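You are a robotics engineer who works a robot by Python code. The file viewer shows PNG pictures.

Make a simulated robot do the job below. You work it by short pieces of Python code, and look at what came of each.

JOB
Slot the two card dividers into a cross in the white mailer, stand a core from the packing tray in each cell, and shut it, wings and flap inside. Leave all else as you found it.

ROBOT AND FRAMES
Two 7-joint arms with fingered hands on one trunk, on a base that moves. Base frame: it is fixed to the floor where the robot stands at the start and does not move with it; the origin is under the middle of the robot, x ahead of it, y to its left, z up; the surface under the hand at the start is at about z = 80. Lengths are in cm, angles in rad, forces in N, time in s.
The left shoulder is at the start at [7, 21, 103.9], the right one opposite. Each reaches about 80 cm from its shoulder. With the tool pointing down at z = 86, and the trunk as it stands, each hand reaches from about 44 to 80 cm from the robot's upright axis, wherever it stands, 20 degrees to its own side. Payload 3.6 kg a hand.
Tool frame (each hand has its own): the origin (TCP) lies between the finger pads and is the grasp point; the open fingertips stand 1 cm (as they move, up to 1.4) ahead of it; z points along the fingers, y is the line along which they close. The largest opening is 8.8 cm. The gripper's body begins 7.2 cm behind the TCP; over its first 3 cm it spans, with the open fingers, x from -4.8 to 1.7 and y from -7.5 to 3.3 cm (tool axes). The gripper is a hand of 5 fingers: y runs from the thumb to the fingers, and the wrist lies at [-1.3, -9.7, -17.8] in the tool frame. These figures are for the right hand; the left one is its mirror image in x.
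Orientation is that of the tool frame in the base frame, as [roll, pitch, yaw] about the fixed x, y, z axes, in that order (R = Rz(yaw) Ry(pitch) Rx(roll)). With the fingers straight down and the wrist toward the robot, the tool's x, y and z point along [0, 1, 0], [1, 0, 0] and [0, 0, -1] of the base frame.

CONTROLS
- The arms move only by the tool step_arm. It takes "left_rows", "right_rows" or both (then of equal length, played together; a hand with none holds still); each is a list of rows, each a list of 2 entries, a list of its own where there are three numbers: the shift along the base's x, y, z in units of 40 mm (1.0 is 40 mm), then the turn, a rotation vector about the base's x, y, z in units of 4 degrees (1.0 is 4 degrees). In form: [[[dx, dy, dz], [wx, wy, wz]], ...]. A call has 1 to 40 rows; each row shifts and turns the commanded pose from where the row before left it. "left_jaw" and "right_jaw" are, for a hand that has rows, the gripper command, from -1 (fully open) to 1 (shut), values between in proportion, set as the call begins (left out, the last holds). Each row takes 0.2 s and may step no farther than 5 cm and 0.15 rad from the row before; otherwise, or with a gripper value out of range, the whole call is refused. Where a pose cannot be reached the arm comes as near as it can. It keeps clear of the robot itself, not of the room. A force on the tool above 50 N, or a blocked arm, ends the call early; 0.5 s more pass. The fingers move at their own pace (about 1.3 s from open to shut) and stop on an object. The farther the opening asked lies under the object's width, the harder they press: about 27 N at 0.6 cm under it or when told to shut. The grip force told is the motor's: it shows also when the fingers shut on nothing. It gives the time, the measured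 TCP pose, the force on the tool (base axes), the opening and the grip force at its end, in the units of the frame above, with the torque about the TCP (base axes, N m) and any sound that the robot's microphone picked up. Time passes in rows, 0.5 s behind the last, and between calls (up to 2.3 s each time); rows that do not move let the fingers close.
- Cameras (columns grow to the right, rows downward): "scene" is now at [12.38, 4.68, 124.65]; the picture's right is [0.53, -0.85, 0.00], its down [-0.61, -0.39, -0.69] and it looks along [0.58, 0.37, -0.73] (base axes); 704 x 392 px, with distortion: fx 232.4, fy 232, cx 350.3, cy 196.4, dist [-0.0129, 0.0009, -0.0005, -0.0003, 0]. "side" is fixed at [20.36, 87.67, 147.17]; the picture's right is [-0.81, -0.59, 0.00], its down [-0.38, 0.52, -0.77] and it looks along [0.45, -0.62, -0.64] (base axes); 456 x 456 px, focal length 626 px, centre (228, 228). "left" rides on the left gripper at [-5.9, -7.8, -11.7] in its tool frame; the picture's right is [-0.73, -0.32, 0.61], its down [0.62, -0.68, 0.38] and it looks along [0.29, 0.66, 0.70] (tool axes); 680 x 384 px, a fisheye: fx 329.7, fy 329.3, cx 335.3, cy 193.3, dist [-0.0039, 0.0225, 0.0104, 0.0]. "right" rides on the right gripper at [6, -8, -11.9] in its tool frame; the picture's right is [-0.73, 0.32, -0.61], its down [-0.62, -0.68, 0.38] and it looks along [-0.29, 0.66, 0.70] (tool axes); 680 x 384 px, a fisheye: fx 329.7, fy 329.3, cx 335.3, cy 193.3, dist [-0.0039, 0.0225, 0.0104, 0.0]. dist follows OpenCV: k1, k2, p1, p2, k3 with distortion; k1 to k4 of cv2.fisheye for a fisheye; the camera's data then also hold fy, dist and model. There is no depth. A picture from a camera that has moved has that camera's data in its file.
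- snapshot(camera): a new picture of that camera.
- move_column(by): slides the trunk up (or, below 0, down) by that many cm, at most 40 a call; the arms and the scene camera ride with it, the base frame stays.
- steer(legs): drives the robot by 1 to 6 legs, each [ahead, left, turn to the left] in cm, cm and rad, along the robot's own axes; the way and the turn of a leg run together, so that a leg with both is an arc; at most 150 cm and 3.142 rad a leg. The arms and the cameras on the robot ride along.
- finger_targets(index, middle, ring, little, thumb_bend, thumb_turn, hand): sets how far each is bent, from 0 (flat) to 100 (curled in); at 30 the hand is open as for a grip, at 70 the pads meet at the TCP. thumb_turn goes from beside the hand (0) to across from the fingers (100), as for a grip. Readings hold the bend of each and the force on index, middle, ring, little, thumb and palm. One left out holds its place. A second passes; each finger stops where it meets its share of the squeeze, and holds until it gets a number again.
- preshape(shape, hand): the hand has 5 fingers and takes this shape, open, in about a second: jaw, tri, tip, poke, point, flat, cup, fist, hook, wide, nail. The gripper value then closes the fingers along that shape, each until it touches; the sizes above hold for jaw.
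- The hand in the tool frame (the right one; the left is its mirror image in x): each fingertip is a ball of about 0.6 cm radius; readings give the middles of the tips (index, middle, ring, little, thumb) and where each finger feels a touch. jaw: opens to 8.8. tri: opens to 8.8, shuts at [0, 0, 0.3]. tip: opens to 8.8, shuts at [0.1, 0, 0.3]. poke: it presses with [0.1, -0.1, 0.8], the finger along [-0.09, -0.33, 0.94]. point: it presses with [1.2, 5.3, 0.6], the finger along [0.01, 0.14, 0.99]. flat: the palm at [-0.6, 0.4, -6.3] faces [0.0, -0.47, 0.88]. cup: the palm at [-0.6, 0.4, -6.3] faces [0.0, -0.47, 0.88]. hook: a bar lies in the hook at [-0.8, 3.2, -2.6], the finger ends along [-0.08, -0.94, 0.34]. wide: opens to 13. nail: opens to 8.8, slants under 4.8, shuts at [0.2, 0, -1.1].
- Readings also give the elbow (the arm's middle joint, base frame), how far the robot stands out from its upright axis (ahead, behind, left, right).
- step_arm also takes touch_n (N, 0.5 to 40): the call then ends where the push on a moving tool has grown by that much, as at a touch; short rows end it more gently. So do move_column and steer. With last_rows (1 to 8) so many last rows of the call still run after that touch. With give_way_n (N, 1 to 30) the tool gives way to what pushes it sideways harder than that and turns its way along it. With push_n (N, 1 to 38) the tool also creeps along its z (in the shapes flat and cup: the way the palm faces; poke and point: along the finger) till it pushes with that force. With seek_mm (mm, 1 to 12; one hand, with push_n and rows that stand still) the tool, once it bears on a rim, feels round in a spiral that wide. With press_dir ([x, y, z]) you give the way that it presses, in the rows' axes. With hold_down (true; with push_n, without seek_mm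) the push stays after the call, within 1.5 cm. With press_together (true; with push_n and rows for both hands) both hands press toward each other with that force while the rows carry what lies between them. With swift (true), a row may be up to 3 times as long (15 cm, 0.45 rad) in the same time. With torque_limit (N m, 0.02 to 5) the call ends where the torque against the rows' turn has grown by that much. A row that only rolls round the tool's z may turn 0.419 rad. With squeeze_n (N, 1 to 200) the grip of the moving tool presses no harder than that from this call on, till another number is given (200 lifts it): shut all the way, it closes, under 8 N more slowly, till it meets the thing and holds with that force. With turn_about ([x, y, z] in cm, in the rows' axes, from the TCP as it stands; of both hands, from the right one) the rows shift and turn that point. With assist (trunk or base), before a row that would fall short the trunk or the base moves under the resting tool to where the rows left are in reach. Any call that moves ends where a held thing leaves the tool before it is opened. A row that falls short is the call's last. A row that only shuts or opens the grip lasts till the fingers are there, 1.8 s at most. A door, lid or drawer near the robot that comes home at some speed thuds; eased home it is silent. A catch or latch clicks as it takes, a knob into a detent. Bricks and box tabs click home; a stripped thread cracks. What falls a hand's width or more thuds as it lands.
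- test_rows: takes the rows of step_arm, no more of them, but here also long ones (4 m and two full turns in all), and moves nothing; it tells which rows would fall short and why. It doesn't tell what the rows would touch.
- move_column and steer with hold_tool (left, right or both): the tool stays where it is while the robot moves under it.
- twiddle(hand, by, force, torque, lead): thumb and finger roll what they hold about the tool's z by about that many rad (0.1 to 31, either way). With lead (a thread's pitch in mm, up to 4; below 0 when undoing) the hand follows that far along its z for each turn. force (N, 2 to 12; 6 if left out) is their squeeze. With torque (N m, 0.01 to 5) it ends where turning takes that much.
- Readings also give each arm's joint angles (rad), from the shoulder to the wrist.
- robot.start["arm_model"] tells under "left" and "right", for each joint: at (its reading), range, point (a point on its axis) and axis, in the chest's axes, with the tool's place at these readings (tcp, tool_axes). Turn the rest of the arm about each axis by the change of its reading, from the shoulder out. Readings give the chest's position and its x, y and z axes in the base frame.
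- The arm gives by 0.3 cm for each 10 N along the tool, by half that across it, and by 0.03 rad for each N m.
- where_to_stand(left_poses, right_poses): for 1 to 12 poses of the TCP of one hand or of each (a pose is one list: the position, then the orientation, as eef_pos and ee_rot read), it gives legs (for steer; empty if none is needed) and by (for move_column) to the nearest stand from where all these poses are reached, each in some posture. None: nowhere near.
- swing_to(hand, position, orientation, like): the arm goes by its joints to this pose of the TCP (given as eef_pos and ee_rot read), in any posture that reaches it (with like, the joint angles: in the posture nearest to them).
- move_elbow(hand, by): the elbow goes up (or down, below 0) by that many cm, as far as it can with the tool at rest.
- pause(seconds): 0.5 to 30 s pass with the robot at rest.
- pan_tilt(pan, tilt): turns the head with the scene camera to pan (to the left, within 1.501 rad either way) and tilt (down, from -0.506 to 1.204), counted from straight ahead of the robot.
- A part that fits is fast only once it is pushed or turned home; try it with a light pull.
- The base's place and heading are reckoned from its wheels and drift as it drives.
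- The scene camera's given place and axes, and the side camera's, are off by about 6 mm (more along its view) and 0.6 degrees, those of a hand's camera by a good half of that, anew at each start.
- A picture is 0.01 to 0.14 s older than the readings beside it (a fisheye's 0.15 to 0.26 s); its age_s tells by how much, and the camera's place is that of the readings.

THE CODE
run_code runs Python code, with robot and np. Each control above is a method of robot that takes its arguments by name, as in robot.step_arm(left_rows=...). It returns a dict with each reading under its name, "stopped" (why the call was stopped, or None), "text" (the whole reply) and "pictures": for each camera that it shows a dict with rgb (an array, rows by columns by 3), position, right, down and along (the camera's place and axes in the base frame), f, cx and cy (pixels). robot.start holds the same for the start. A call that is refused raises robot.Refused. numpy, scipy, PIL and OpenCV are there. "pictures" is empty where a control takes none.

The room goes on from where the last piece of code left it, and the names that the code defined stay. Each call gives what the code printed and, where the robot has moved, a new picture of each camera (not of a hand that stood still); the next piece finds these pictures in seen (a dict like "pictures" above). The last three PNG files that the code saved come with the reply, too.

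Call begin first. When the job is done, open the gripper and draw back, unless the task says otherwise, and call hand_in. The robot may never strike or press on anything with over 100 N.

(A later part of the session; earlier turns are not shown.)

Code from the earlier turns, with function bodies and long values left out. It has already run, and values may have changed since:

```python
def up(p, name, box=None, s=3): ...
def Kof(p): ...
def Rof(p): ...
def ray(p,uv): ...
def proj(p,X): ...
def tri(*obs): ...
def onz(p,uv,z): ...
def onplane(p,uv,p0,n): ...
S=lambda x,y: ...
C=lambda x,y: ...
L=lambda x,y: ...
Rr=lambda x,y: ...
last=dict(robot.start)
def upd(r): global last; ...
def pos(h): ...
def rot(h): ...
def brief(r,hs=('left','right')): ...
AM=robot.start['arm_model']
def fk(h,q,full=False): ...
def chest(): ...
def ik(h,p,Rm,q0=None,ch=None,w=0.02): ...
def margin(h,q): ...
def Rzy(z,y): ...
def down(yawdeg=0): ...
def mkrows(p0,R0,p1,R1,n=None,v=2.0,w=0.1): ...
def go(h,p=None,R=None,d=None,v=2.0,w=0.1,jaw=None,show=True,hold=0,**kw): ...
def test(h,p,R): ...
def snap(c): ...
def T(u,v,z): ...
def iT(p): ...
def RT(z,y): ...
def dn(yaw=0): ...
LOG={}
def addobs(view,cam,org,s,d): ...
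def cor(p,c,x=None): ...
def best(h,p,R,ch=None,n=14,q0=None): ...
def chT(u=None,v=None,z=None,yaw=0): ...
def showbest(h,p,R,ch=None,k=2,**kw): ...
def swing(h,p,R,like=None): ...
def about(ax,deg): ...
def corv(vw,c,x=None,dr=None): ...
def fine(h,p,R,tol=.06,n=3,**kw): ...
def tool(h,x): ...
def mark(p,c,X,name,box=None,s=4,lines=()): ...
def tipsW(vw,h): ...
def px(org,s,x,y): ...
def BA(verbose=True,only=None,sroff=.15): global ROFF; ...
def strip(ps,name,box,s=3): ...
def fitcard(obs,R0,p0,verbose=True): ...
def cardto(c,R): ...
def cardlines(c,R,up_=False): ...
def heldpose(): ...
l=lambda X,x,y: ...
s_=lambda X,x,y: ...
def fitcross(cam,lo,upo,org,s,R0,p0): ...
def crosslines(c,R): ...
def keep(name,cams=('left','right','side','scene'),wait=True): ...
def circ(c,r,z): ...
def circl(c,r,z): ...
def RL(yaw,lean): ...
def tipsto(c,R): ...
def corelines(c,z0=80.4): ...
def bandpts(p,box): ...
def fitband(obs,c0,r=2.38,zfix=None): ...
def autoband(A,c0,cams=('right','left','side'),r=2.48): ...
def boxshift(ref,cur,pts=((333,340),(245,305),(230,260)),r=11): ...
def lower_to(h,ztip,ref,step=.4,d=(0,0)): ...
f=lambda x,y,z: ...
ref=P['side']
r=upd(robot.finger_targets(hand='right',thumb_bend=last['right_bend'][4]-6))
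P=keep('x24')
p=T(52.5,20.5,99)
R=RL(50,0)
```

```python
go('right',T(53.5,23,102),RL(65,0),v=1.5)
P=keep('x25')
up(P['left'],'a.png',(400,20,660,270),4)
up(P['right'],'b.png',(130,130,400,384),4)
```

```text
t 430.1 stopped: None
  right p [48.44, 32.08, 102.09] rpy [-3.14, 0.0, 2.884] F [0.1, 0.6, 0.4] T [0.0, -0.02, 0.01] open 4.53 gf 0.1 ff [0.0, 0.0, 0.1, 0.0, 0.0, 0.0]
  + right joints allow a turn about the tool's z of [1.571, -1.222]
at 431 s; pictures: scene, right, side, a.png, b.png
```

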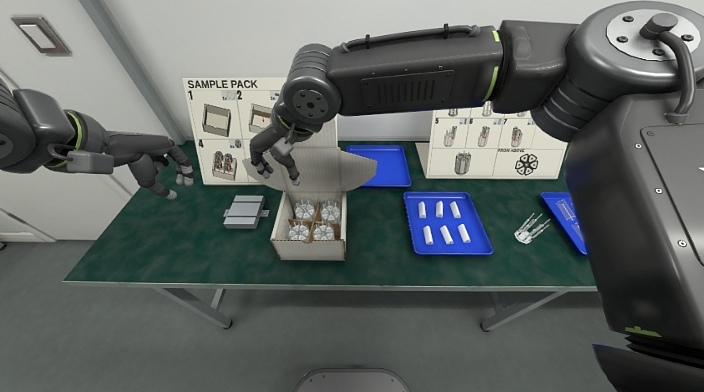

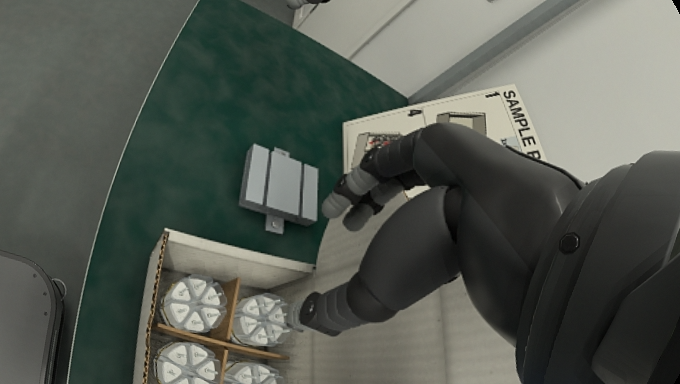

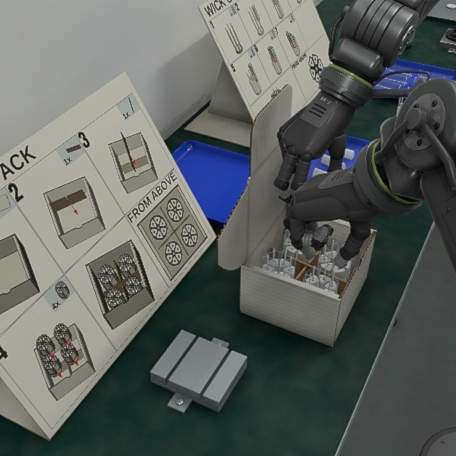

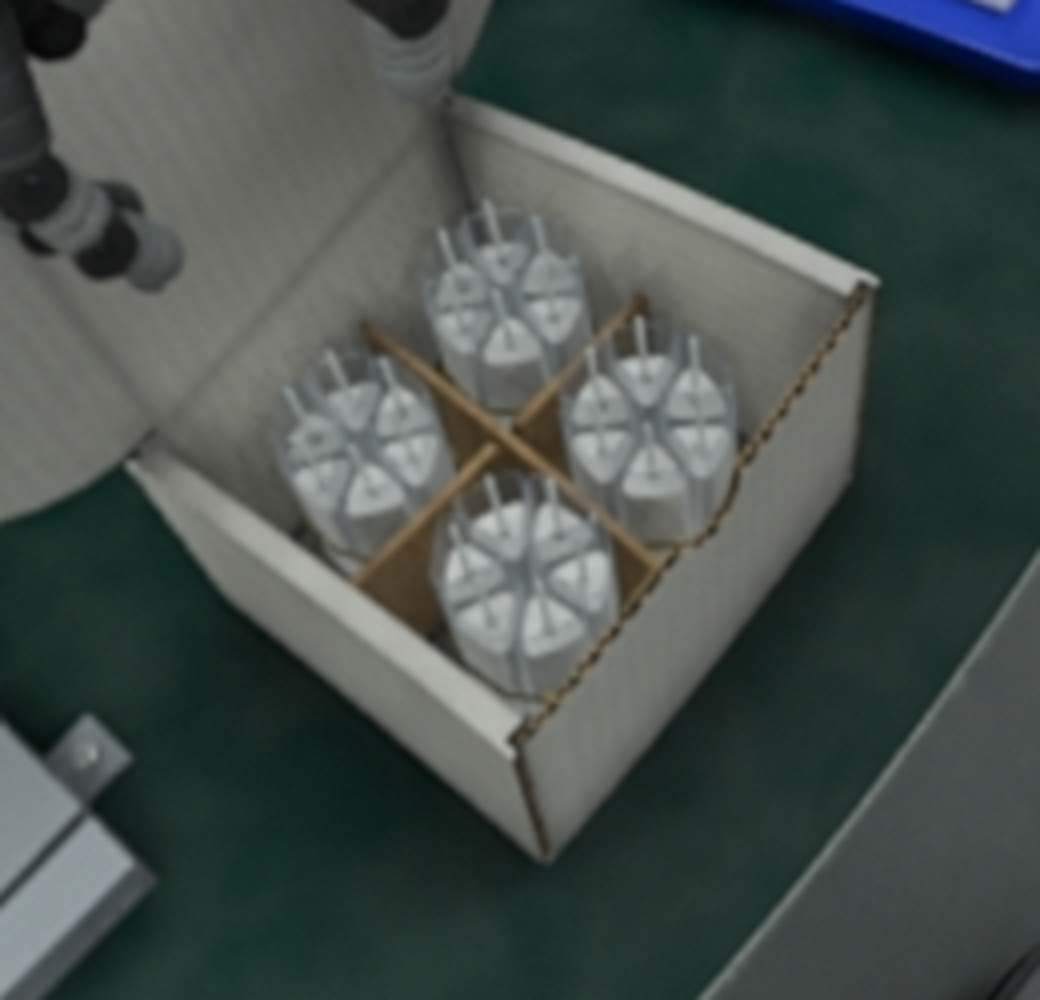

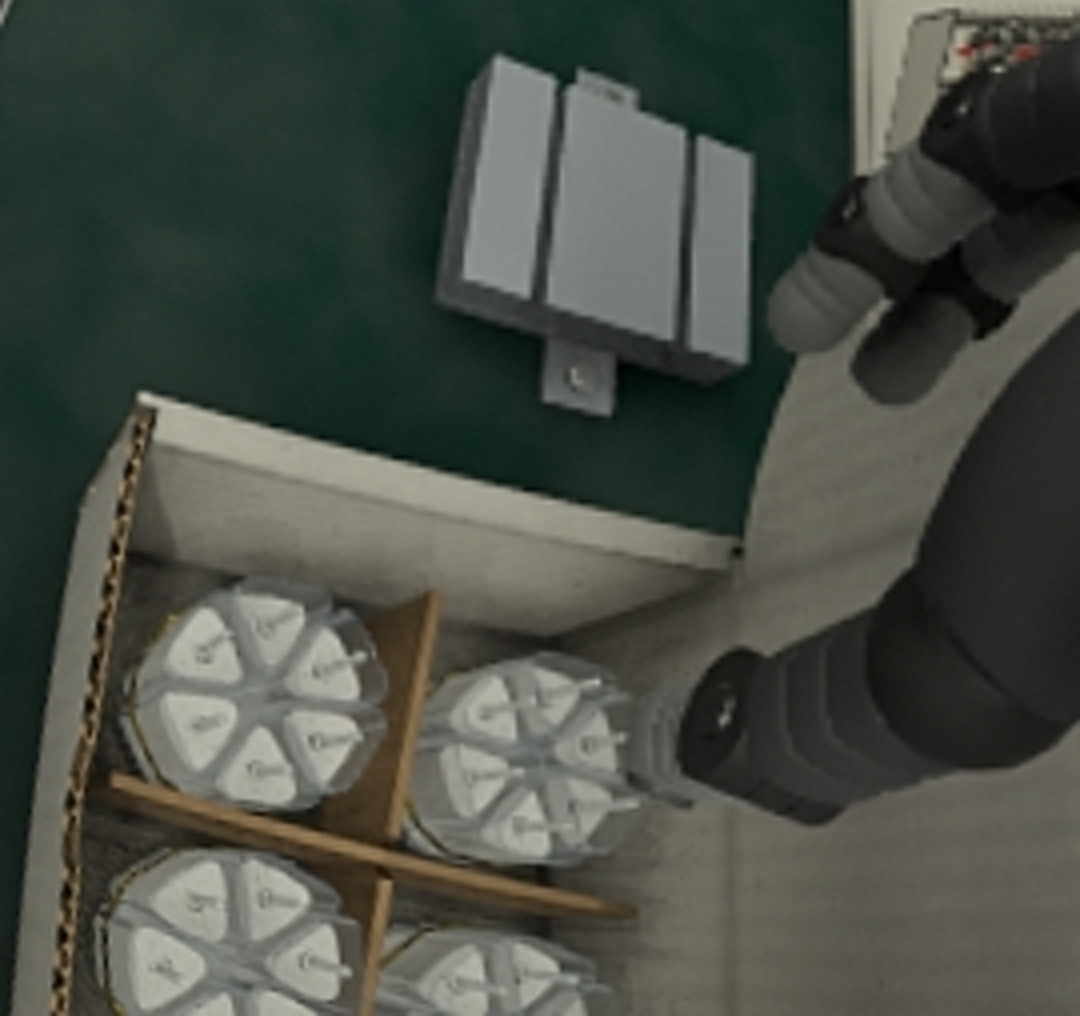

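```python
qr=cor(P['right'],'right');ql=cor(P['left'],'left')
f=lambda x,y,z:iT(onz(qr,px((130,130),4,x,y),z))
g=lambda x,y,z:iT(onz(ql,px((400,20),4,x,y),z))
print('front end',f(112,779,85.85),'left end',f(435,592,85.85),'back',f(636,912,85.85),g(364,327,85.85),'right',g(641,297,85.85))
print('FL',f(141,392,89.2),g(508,757,89.2),'left inner',f(156,443,89.2),f(735,570,89.2),g(525,712,89.2),g(155,440,89.2))
print('front inner',f(156,410,89.2),f(127,560,89.2),f(72,1000,89.2),'right inner',g(845,295,89.2),g(450,122,89.2),'FR',g(880,281,89.2))
print('floor left wall',f(130,552,80.35),f(550,635,80.35))
q2=cor(LOG['x24']['pics']['right'],'right')
print('left end tri',[iT(a) if i==0 else a for i,a in enumerate(tri((qr,px((130,130),4,435,592)),(q2,px((200,60),3,206,372))))])
print('back end tri',[iT(a) if i==0 else a for i,a in enumerate(tri((qr,px((130,130),4,636,912)),(q2,px((200,60),3,410,576)),(ql,px((400,20),4,364,327))))])
```

```text
front end [48.17 19.48 85.85] left end [54.93 24.78 85.85] back [60.43 17.76 85.85] [60.25 18.06 85.85] right [53.5  12.79 85.85]
FL [47.14 26.58 89.2 ] [47.18 26.73 89.2 ] left inner [47.62 25.66 89.2 ] [60.93 25.69 89.2 ] [47.56 25.67 89.2 ] [60.82 25.62 89.2 ]
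front inner [47.5 26.3 89.2] [47.45 23.31 89.2 ] [47.37 15.3  89.2 ] right inner [47.4  11.95 89.2 ] [60.2  12.08 89.2 ] FR [46.85 11.09 89.2 ]
floor left wall [48.57 25.46 80.35] [60.55 25.48 80.35]
left end tri [array([55.  , 24.84, 85.63]), array([0.01, 0.01])]
back end tri [array([60.87, 17.69, 85.07]), array([0.06, 0.09, 0.07])]
at 431 s; pictures: none, as the robot has not moved
```

```python
go('right',T(45,4,106),dn(15),v=2)
P=keep('x26')
up(P['right'],'a.png',None,2)
up(P['scene'],'b.png',(220,90,400,280),5)
for cv in (9.4,18.7):
  for cz in (112.6,120):
    ch=chT(8.3,cv,cz,10) if False else None
print(chest(), iT(chest()[0]))
print(last['trunk travel left (down, up)'], last['stands out'],last['robot x, y, heading'])
```

```text
t 433.3 stopped: None
  right p [43.86, 11.55, 106.03] rpy [3.139, -0.001, 2.008] F [-0.2, -0.1, 0.2] T [0.02, 0.01, -0.01] open 4.53 gf 0.1 ff [0.1, 0.0, 0.0, 0.0, 0.0, 0.1]
  + right joints allow a turn about the tool's z of [1.92, -2.443]
(array([  6.57,  10.82, 112.2 ]), array([[ 0.99, -0.17,  0.  ],
       [ 0.17,  0.99,  0.  ],
       [-0.  , -0.  ,  1.  ]])) [  8.35   9.51 112.2 ]
[-65.8, 28.2] [43.7, 26.7, 58.2, 44.7] [5.96, 10.84, 0.179]
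at 434 s; pictures: scene, right, side, a.png, b.png
```

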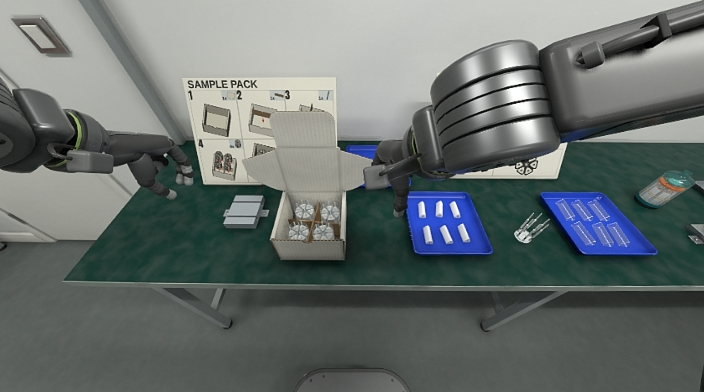

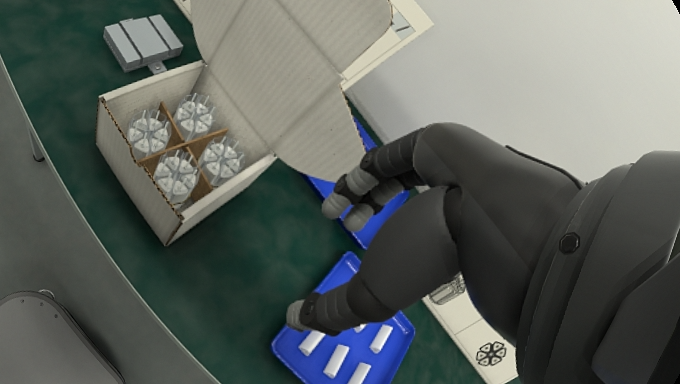

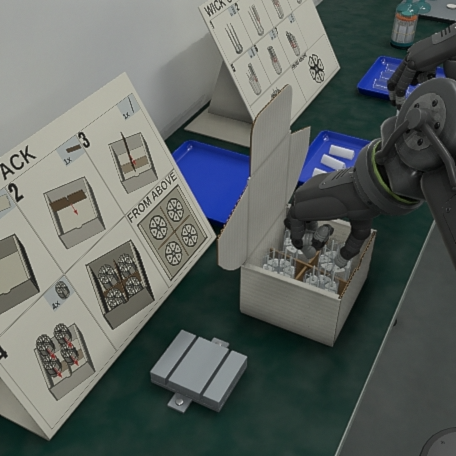

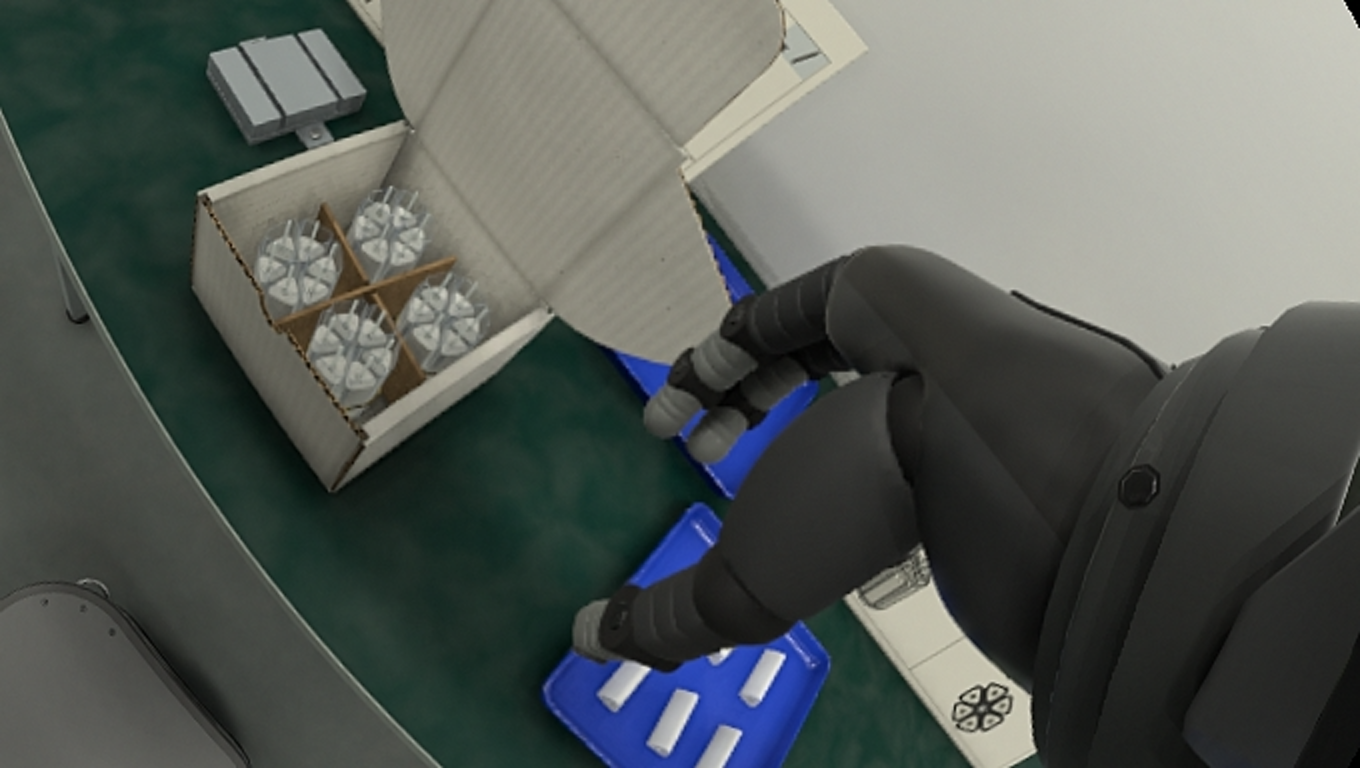

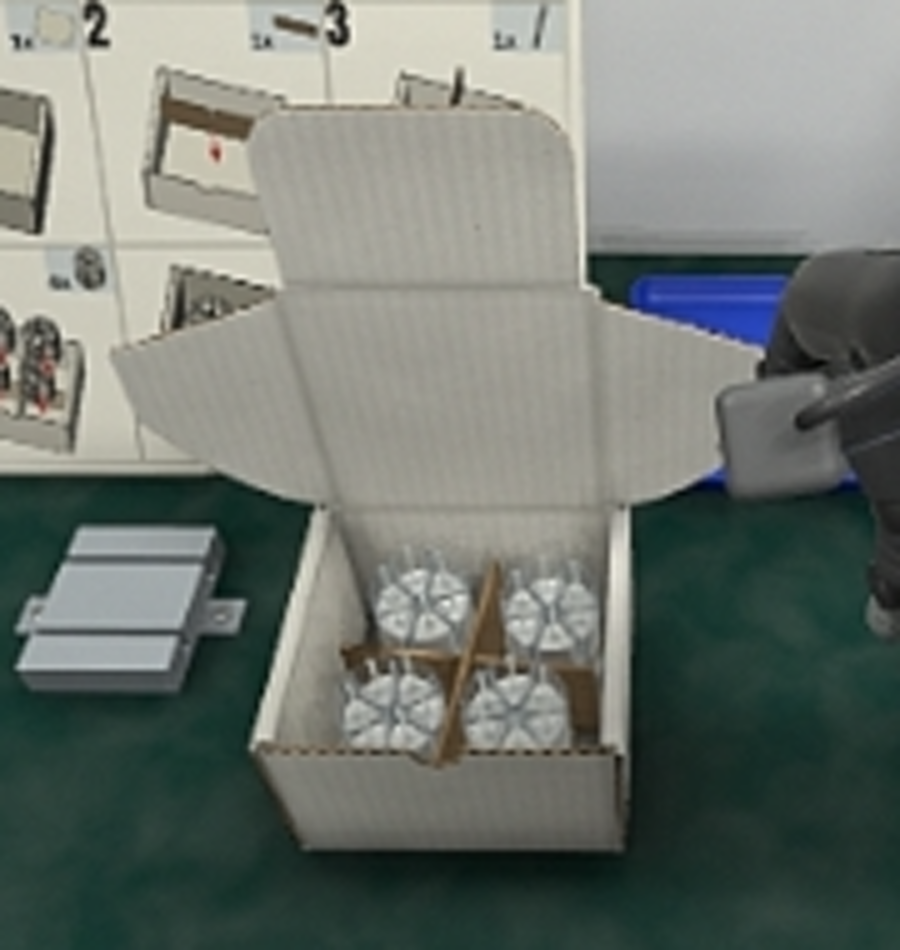

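```python
qs=cor(P['scene'],'scene');qr=cor(P['right'],'right');qd=cor(P['side'],'side')
yaw=np.radians(-1.3);A_=T(np.cos(yaw),np.sin(yaw),0);B_=T(-np.sin(yaw),np.cos(yaw),0);H0=T(60.75,18.65,89.2)
def lidpl(q,uv):
    o,d=ray(q,uv);X=o+d*((H0-o)@A_)/(d@A_);return np.array([(X-H0)@B_,X[2]-H0[2]])
for n,xy in dict(Ltip=(111,352),Lroot=(275,305),Lc=(275,288),Rc=(598,290),Rroot=(603,305),Rtip=(765,352),f1=(280,106),f2=(525,108),f3=(250,150),f4=(572,150),c1=(140,412),c2=(176,445),c3=(215,472),c4=(280,498),c5=(320,505),Lcr=(333,490),Rcr=(600,490),Lcr2=(283,310),Rcr2=(595,310),hl=(470,508),fc=(430,288),fl=(288,286),fr=(585,286)).items():
    print(n,lidpl(qs,px((220,90),5,*xy)))
print('right cam')
for n,xy in dict(Rc=(690,160),Rroot=(683,172),e1=(728,300),c1=(560,318),c2=(612,348),c3=(665,365),cr=(548,295),cr2=(670,168),fr=(682,148),fc=(560,12),Lcr=(415,128),Lcr2=(490,2),h=(480,222),f=(783,45)).items():
    print(n,lidpl(qr,px((0,0),2,*xy)))
up(P['side'],'a.png',(200,70,330,290),5)
```

```text
Ltip [14.5   9.95]
Lroot [ 6.64 12.6 ]
Lc [ 6.43 13.47]
Rc [-6.88 13.56]
Rroot [-7.05 12.8 ]
Rtip [-13.92  10.4 ]
f1 [ 4.26 21.53]
f2 [-4.55 21.53]
f3 [ 5.81 19.77]
f4 [-6.15 19.89]
c1 [14.42  6.39]
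c2 [13.41  4.28]
c3 [12.07  2.48]
c4 [9.34 0.68]
c5 [7.45 0.21]
Lcr [6.57 1.32]
Rcr [-6.54  1.6 ]
Lcr2 [ 6.37 12.34]
Rcr2 [-6.71 12.54]
hl [-0.02  0.16]
fc [ 0.01 13.56]
fl [ 5.86 13.58]
fr [-6.35 13.75]
right cam
Rc [-7.24 13.71]
Rroot [-7.42 13.03]
e1 [-13.27  10.69]
c1 [-8.56  0.65]
c2 [-11.74   2.54]
c3 [-14.15   4.94]
cr [-7.12  1.02]
cr2 [-6.88 12.62]
fr [-6.59 13.77]
fc [ 2.4  13.43]
Lcr [6.36 0.47]
Lcr2 [ 6.2 10.7]
h [-1.06  0.13]
f [-6.3  20.42]
at 434 s; pictures: a.png
```

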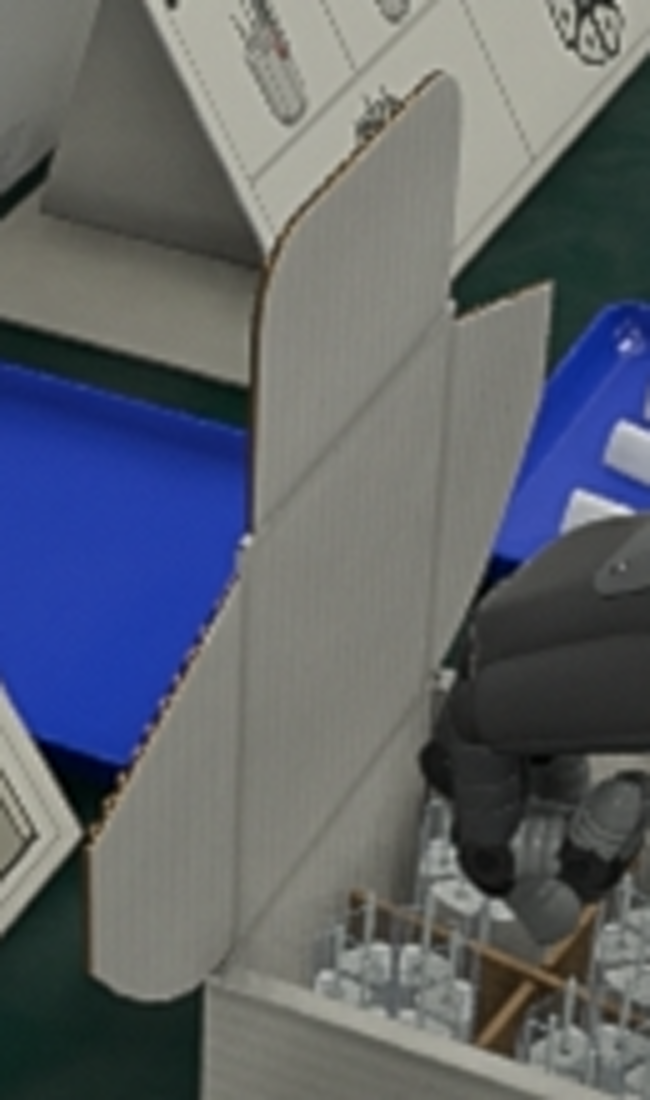

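```python
BOX=dict(u=60.75,v=18.65,yaw=-1.3)
WING=[(12.6,0),(9.9,7.9),(6.4,7.9),(4.3,6.9),(2.5,5.5),(.7,2.8),(.2,.9),(.2,0)]
LL=13.5;HW=6.6;FL_=8.0
def bx(a,b,z,B=None):
    B=B or BOX;y=np.radians(B['yaw'])
    return T(B['u']+a*np.cos(y)-b*np.sin(y),B['v']+a*np.sin(y)+b*np.cos(y),89.2+z)
def lidp(th,s,b,n,B=None):
    # s along lid, b lateral, n toward inside
    t=np.radians(th);return bx(-s*np.cos(t)-n*np.sin(t),b,s*np.sin(t)-n*np.cos(t),B)
def wingp(th,ph,s,w,side,off=0,B=None):
    p=np.radians(ph);return lidp(th,s,side*(HW+w*np.cos(p)+off*np.sin(p)),w*np.sin(p)-off*np.cos(p),B)
def flapp(th,ps,l,b,off=0,B=None):
    p=np.radians(ps);return lidp(th,LL+l*np.cos(p)+off*np.sin(p),b,l*np.sin(p)-off*np.cos(p),B)
def model(th,pl,pr,ps,B=None):
    L=[]
    def poly(ps_): 
        for a,b in zip(ps_[:-1],ps_[1:]): L.append((a,b))
    poly([lidp(th,s,b,0,B) for s,b in[(0,HW),(LL,HW),(LL,-HW),(0,-HW),(0,HW)]])
    poly([wingp(th,pl,s,w,1,0,B) for s,w in WING]);poly([wingp(th,pr,s,w,-1,0,B) for s,w in WING])
    poly([flapp(th,ps,l,b,0,B) for l,b in[(0,6.1),(6.2,6.),(7.5,5.4),(8,4.3),(8,-4.3),(7.5,-5.4),(6.2,-6.),(0,-6.1)]])
    poly([bx(a,b,0,B) for a,b in[(.1,7.82),(-13.75,7.82),(-13.75,-7.82),(.1,-7.82)]])
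    return L
mark(P['scene'],'scene',[],'a.png',(220,90,400,280),5,model(90,0,0,0))
mark(P['side'],'side',[],'b.png',(200,70,400,360),3,model(90,0,0,0))
mark(P['right'],'right',[],'c.png',(80,0,420,260),3,model(90,0,0,0))
TIP={'left':np.array([-1.2,5.3,0.0]),'right':np.array([1.2,5.3,0.0])}
for cv in (9.4,18.7):
  for z,y in [((0,-.8,-.6),(1,0,0)),((0,-.5,-.87),(1,0,0)),((.2,-.9,-.4),(1,0.2,0))]:
    print(cv,z,y)
    for h,sd in(('left',1),('right',-1)):
        R=RT((z[0],sd*z[1],z[2]),(y[0],sd*y[1],y[2]))
        for X in (wingp(90,0,9,4.5,sd,1.5),wingp(50,90,9,4.5,sd,.8)):
            showbest(h,X-R.apply(TIP[h]),R,chT(8.3,cv,112.6),k=1,n=6)
```

```text
9.4 (0, -0.8, -0.6) (1, 0, 0)
   m 0.47 [ 0.45  1.29 -0.49  2.04 -1.47  0.63 -2.38] elbow [ 21.84  59.3  104.84]
   m 0.10 [-0.5   1.26  0.18  2.41 -1.86  0.5  -2.16] elbow [ 13.4   59.6  103.41]
   m 0.33 [ 1.4   0.94 -1.58  2.19  0.69 -0.61  1.98] elbow [ 35.21 -34.88 109.08]
   m 0.03 [ 0.37  0.65 -0.81  2.48 -2.74  1.1  -1.56] elbow [ 26.26 -28.67  89.34]
9.4 (0, -0.5, -0.87) (1, 0, 0)
   m 0.38 [ 1.59  1.34 -1.6   2.13 -1.79  0.77 -2.08] elbow [ 25.03  59.43 112.79]
   none
   m 0.34 [ 1.79  0.77 -1.82  2.17  0.93 -0.91  1.86] elbow [ 38.66 -31.14 117.03]
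   m 0.04 [ 1.93  0.52 -2.13  2.47  0.55 -1.06  2.52] elbow [ 41.68 -24.94 120.93]
9.4 (0.2, -0.9, -0.4) (1, 0.2, 0)
   m 0.35 [ 1.51  1.44 -1.85  2.16  0.28 -0.09  2.42] elbow [ 21.82  60.3  111.44]
   m 0.05 [ 1.38  1.57 -2.06  2.47  2.38  0.34  0.06] elbow [ 17.51  60.92 110.82]
   m 0.25 [ 0.58  0.71 -0.82  2.27  0.37 -0.86  1.91] elbow [ 30.22 -30.27  93.11]
   m 0.04 [ 0.02  0.44 -0.71  2.48  0.04 -0.95  1.64] elbow [ 17.79 -23.04  84.02]
18.7 (0, -0.8, -0.6) (1, 0, 0)
   m 0.36 [ 1.82  1.18 -2.07  2.16  0.98 -0.27  1.73] elbow [ 29.25  66.85 114.87]
   m 0.01 [ 0.98  1.29 -1.44  2.51  0.37 -0.54  2.04] elbow [ 24.74  68.23 106.75]
   m 0.34 [ 0.48  0.92 -0.45  2.18  1.15 -0.9   1.15] elbow [ 26.44 -26.24  96.54]
   none
18.7 (0, -0.5, -0.87) (1, 0, 0)
   m 0.32 [ 1.58  1.09 -1.58  2.2  -2.06  0.89 -1.68] elbow [ 31.86  65.43 112.7 ]
   none
   m 0.30 [-0.82  2.27  0.66  2.22  0.99 -0.48  1.86] elbow [ 31.92 -24.99 125.29]
   none
18.7 (0.2, -0.9, -0.4) (1, 0.2, 0)
   m 0.25 [ 0.27  0.84 -0.38  2.26 -2.36  0.74 -1.63] elbow [23.55 61.58 92.8 ]
   none
   m 0.24 [ 0.18  0.62 -0.21  2.28  0.82 -0.91  1.3 ] elbow [ 22.37 -19.94  88.24]
   none
at 434 s; pictures: a.png, b.png, c.png
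```

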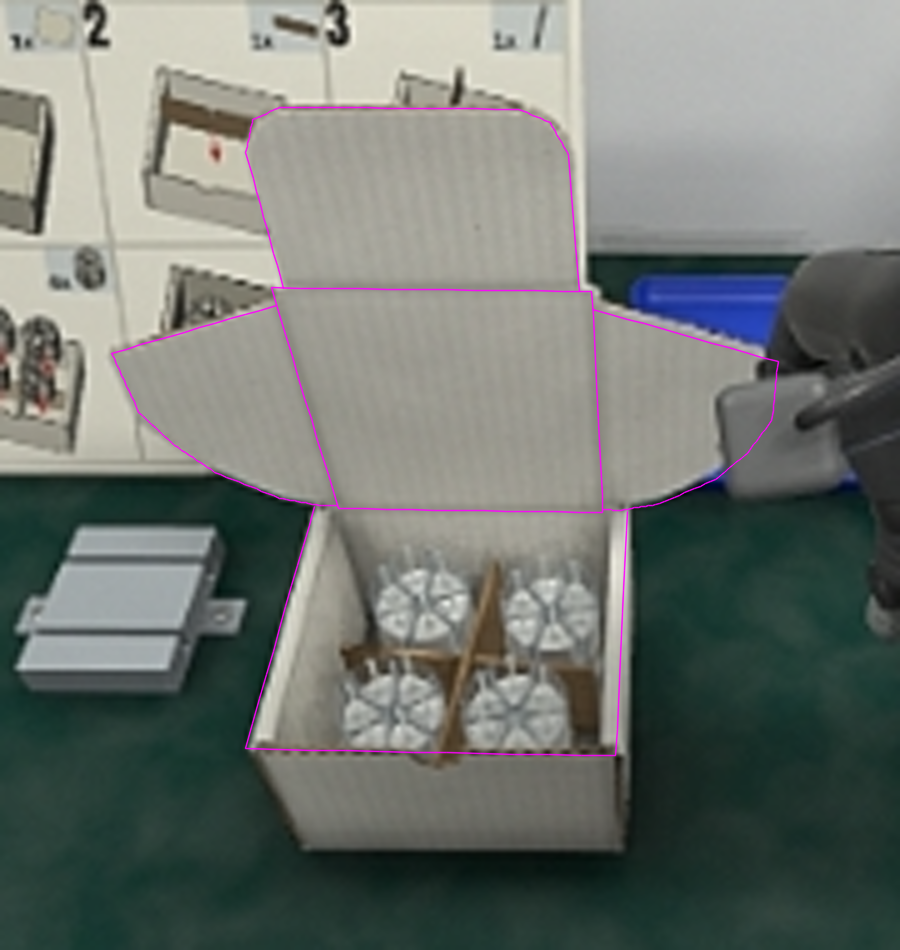

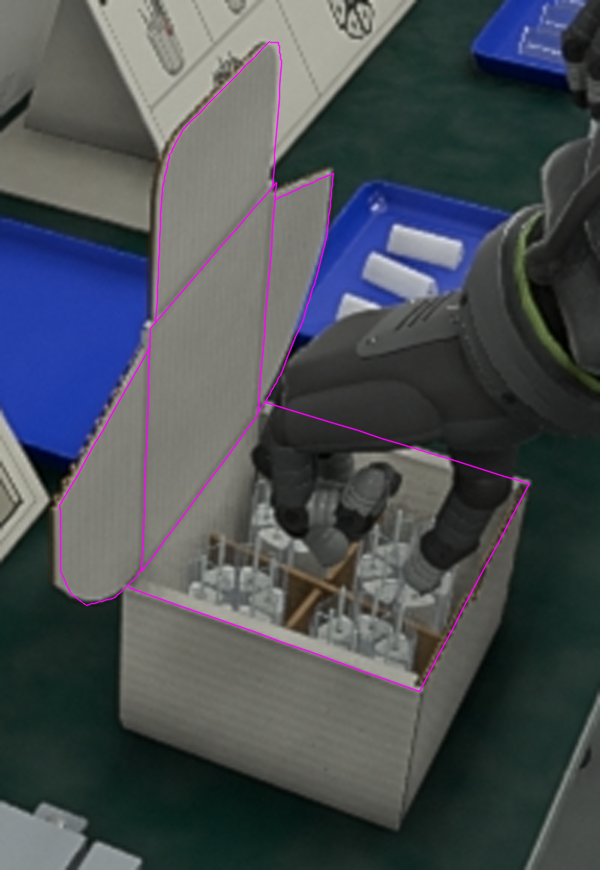

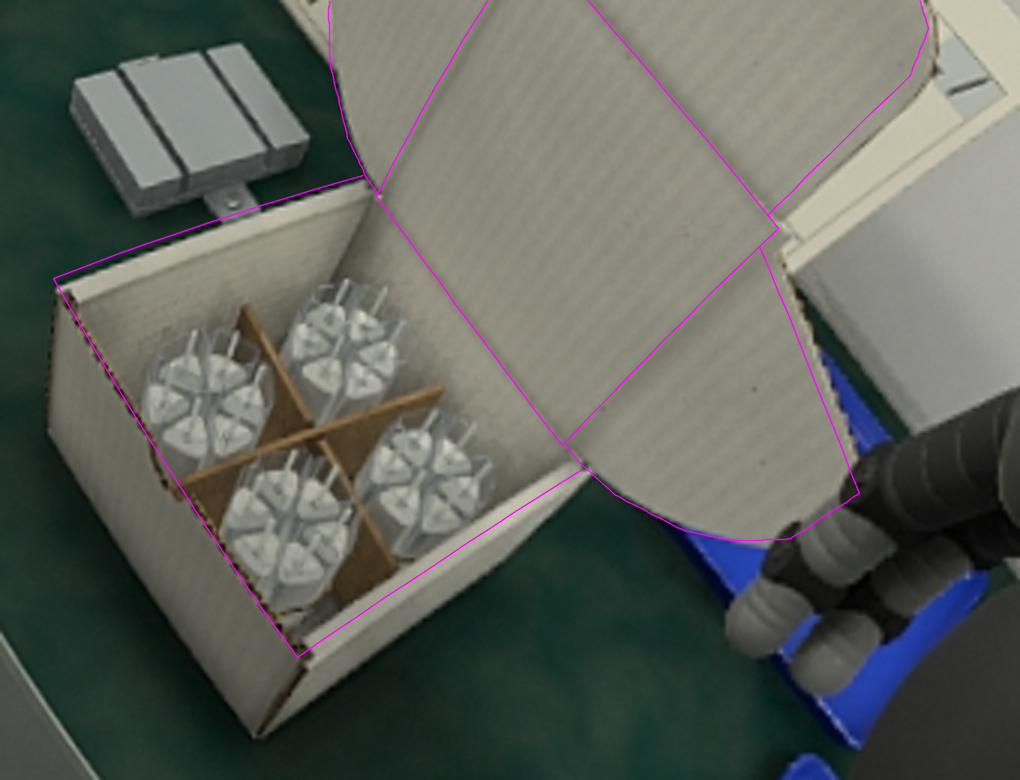

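```python
BOX=dict(u=60.85,v=18.63,yaw=-.5)
print(AM['left']['range'])
for cu,cz in ((0,112.6),(-5,112.6),(0,122)):
  for z,y in [((0,-.8,-.6),(1,0,0)),((.3,-.85,-.4),(1,0.35,0))]:
    print(cu,cz,z,y)
    for h,sd in(('left',1),):
        R=RT((z[0],sd*z[1],z[2]),(y[0],sd*y[1],y[2]))
        for X in (wingp(90,0,9,4.5,sd,1.5),wingp(50,90,9,4.5,sd,.8)):
            showbest(h,X-R.apply(TIP[h]),R,chT(cu,18.6,cz),k=3,n=10)
            print()
print(last['left_joint angles'],last['right_joint angles'])
```

```text
[[-1.15192, 2.96706], [-0.40143, 2.56563], [-2.56563, 2.56563], [0.03491, 2.51327], [-2.86234, 2.86234], [-1.41372, 1.41372], [-3.00197, 3.00197]]
0 112.6 (0, -0.8, -0.6) (1, 0, 0)
   m 0.70 [ 1.36  1.02 -1.48  1.81 -1.65  0.44 -2.05] elbow [ 25.01  64.07 109.03]
   m 0.70 [ 1.57  1.02 -1.76  1.81  1.57 -0.32  1.11] elbow [ 25.47  63.99 112.17]
   m 0.66 [ 0.88  0.9  -0.83  1.81  1.33 -0.75  1.  ] elbow [ 24.15  62.04 100.84]

   m 0.29 [ 1.66  1.09 -2.07  2.22  0.27 -0.34  2.36] elbow [ 23.29  65.5  112.67]
   m 0.29 [ 0.73  1.08 -1.    2.22 -2.3   0.59 -1.62] elbow [ 19.22  65.28 101.28]
   m 0.29 [ 0.54  1.   -0.76  2.22  0.89 -0.7   1.38] elbow [18.12 64.08 97.95]

0 112.6 (0.3, -0.85, -0.4) (1, 0.35, 0)
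   m 0.50 [ 0.54  0.72 -0.56  2.01  0.64 -0.77  1.62] elbow [21.32 58.51 93.23]
   m 0.50 [ 1.27  1.01 -1.52  2.01  0.25 -0.5   2.5 ] elbow [ 24.79  63.89 107.2 ]
   m 0.36 [ 0.54  0.72 -0.56  2.01 -2.5   0.77 -1.53] elbow [21.31 58.48 93.19]

   m 0.18 [ 0.71  1.01 -1.19  2.33 -0.06 -0.76  2.49] elbow [19.74 64.04 99.28]
   m 0.18 [-0.05  0.17 -0.16  2.33 -2.67  1.03 -2.05] elbow [ 8.22 44.17 82.21]
   m 0.18 [ 0.12  0.65 -0.48  2.33  0.29 -0.83  1.7 ] elbow [12.52 56.84 87.83]

-5 112.6 (0, -0.8, -0.6) (1, 0, 0)
   m 0.94 [ 1.41  0.89 -1.52  1.57  1.75 -0.44  0.83] elbow [ 23.13  61.48 109.39]
   m 0.72 [ 1.11  0.84 -1.07  1.57 -1.62  0.66 -2.28] elbow [ 22.56  60.48 103.82]
   m 0.48 [ 0.83  0.65 -0.6   1.57  1.29 -0.94  0.79] elbow [22.24 56.77 97.36]

   m 0.49 [ 1.68  0.99 -2.07  2.03  0.4  -0.24  2.29] elbow [ 20.9   63.65 113.31]
   m 0.49 [ 1.31  1.04 -1.62  2.03 -2.31  0.37 -1.43] elbow [ 19.18  64.48 107.9 ]
   m 0.49 [ 0.54  0.81 -0.64  2.03 -2.12  0.8  -2.01] elbow [15.37 60.5  94.65]

-5 112.6 (0.3, -0.85, -0.4) (1, 0.35, 0)
   m 0.72 [ 0.98  0.85 -1.09  1.79  0.62 -0.51  1.94] elbow [ 21.06  60.76 101.42]
   m 0.50 [ 1.38  0.91 -1.62  1.79  0.31 -0.39  2.5 ] elbow [ 22.66  61.78 108.49]
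   m 0.43 [ 0.77  0.74 -0.78  1.79 -2.43  0.63 -1.49] elbow [20.07 58.61 96.82]

   m 0.35 [ 0.73  0.93 -1.12  2.16  0.09 -0.67  2.34] elbow [16.55 62.37 98.23]
   m 0.35 [ 0.17  0.4  -0.33  2.16  0.47 -0.89  1.35] elbow [ 9.28 50.5  84.84]
   m 0.22 [ 0.11  0.22 -0.21  2.16 -2.64  0.98 -2.  ] elbow [ 8.12 45.7  83.11]

0 122 (0, -0.8, -0.6) (1, 0, 0)
   m 0.81 [ 0.87  0.91 -1.1   1.7   1.38 -0.46  0.89] elbow [ 23.6   62.14 109.64]
   m 0.64 [ 1.47  0.94 -1.92  1.7  -1.59  0.08 -2.11] elbow [ 27.05  62.51 119.04]
   m 0.63 [ 0.53  0.7  -0.56  1.7   1.23 -0.78  0.74] elbow [ 21.44  57.95 102.19]

   m 0.47 [ 1.2   1.04 -1.84  2.05 -0.11 -0.3   2.5 ] elbow [ 23.36  64.44 114.81]
   m 0.47 [ 0.79  1.04 -1.34  2.05  0.43 -0.34  1.8 ] elbow [ 20.01  64.5  109.86]
   m 0.47 [ 0.39  0.93 -0.84  2.05 -2.36  0.49 -1.87] elbow [ 16.29  62.67 104.11]

0 122 (0.3, -0.85, -0.4) (1, 0.35, 0)
   m 0.65 [ 0.73  0.89 -1.11  1.86  0.15 -0.41  2.26] elbow [ 22.08  61.56 106.92]
   m 0.65 [ 0.43  0.72 -0.68  1.86  0.5  -0.5   1.65] elbow [ 19.05  58.27 100.9 ]
   m 0.50 [ 0.19  0.11 -0.04  1.86  0.7  -0.91  0.78] elbow [15.34 42.82 92.6 ]

   m 0.40 [ 0.34  0.87 -1.01  2.11 -0.31 -0.55  2.45] elbow [ 15.54  61.38 102.22]
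   m 0.40 [-0.04  0.56 -0.49  2.11  0.23 -0.54  1.56] elbow [ 8.26 54.51 95.18]
   m 0.36 [ 1.24  0.89 -2.08  2.11  2.5   0.84  0.13] elbow [ 26.56  61.62 113.73]

[2.377, 1.503, -1.911, 2.412, 1.517, -1.367, 0.763] [2.388, 0.67, -1.881, 2.423, 1.491, -1.176, 1.532]
at 434 s; pictures: none, as the robot has not moved
```

```python
r=upd(robot.pan_tilt(pan=1.45,tilt=.8));upd(robot.pause(seconds=.5));up(snap('scene'),'a.png',None,1.5)
r=upd(robot.pan_tilt(pan=-1.45,tilt=.8));upd(robot.pause(seconds=.5));up(snap('scene'),'b.png',None,1.5)
r=upd(robot.pan_tilt(pan=0,tilt=.6))
```

```text
at 442 s; pictures: scene, side, a.png, b.png
```

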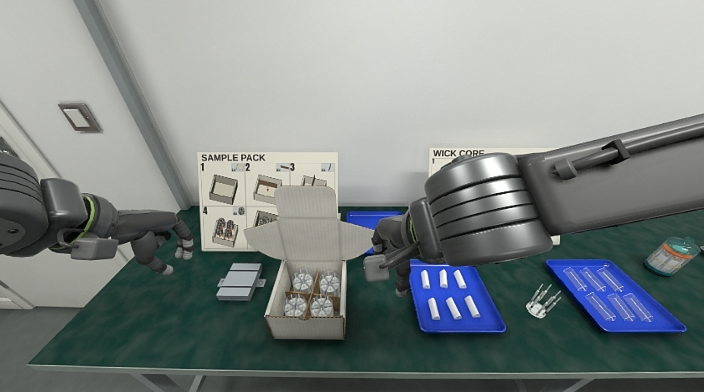

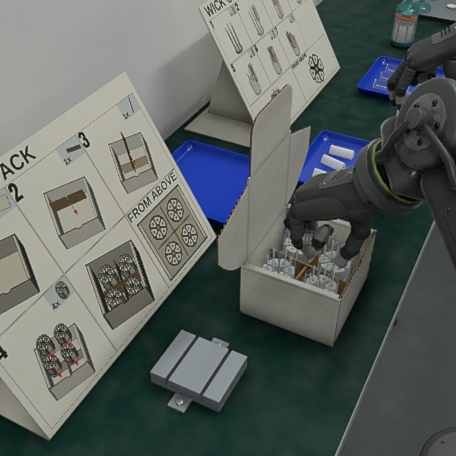

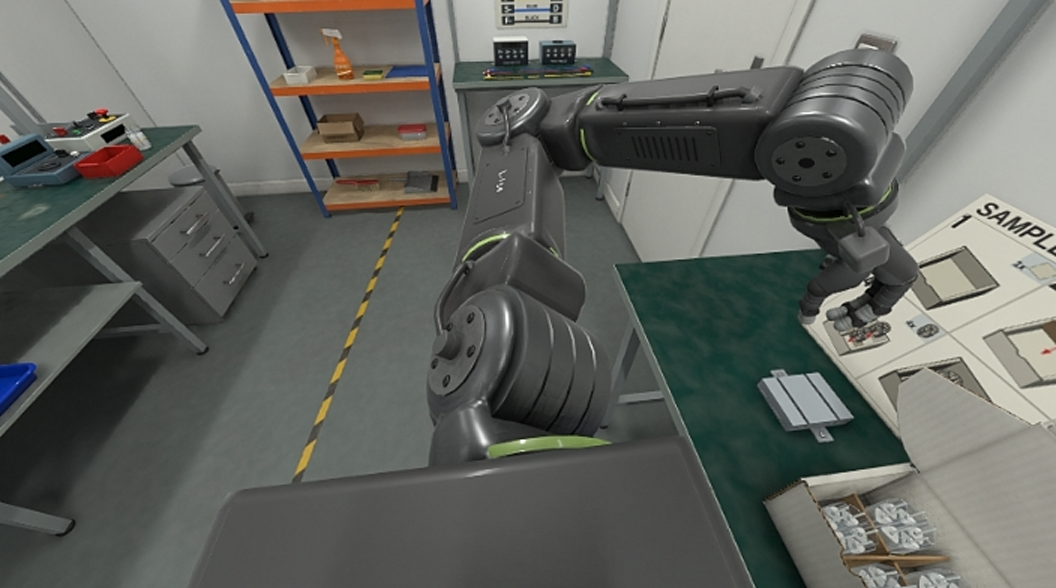

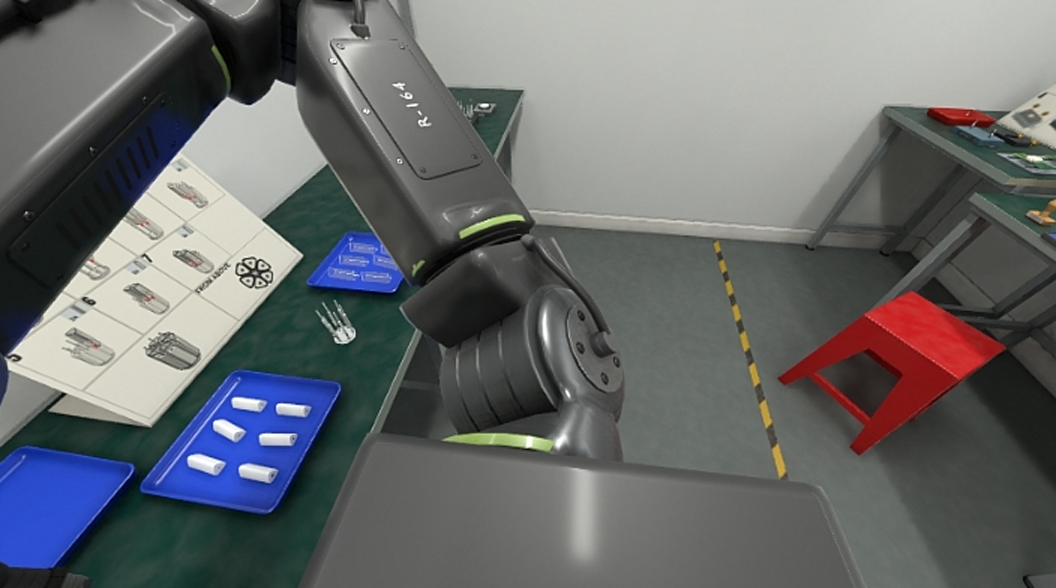

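```python
Pb=keep('x27',('left','right','side'))
r=upd(robot.steer(legs=[[-11,9,0]],hold_tool='both'));brief(r)
r=upd(robot.move_column(by=5,hold_tool='both'));brief(r)
print(iT(chest()[0]),r['robot x, y, heading'],r['left_joint angles'],r['right_joint angles'],iT(r['left_elbow']),iT(r['right_elbow']))
r=upd(robot.pan_tilt(pan=0,tilt=.65))
P=keep('y0')
mark(P['scene'],'scene',[],'a.png',(280,120,430,280),6,model(90,0,0,0))
mark(P['left'],'left',[],'b.png',(380,0,680,260),3,model(90,0,0,0))
mark(P['right'],'right',[],'c.png',(80,0,420,260),3,model(90,0,0,0))
```

```text
t 446.0 stopped: None
  left p [39.78, 44.39, 105.92] rpy [-3.135, 0.001, 1.571] F [0.0, 0.3, 0.4] T [-0.01, 0.02, 0.03] open 1.81 gf 0.0 ff [0.0, 0.0, 0.0, 0.0, 0.0, 0.0]
  right p [43.97, 11.55, 105.9] rpy [3.139, -0.003, 2.012] F [-0.4, -1.2, 1.2] T [-0.02, 0.0, 0.04] open 4.53 gf 0.1 ff [0.0, 0.0, 0.1, 0.0, 0.1, 0.1]
t 447.4 stopped: None
  left p [39.78, 44.5, 105.73] rpy [-3.135, 0.001, 1.571] F [0.5, -0.7, 0.9] T [0.04, 0.02, 0.02] open 1.81 gf 0.0 ff [0.0, 0.0, 0.0, 0.1, 0.1, 0.0]
  right p [43.94, 11.56, 105.85] rpy [3.139, -0.003, 2.012] F [-0.2, -0.3, -0.4] T [0.0, -0.01, 0.01] open 4.53 gf 0.0 ff [0.1, 0.0, 0.1, 0.0, 0.0, 0.0]
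[ -2.48  18.37 117.38] [-6.1, 17.84, 0.176] [2.093, 1.004, -1.96, 2.136, 1.286, -1.105, 1.049] [2.213, 0.904, -2.082, 2.19, 1.307, -1.005, 1.114] [ 21.14  63.74 125.68] [ 21.81 -25.24 128.75]
at 449 s; pictures: scene, side, a.png, b.png, c.png
```

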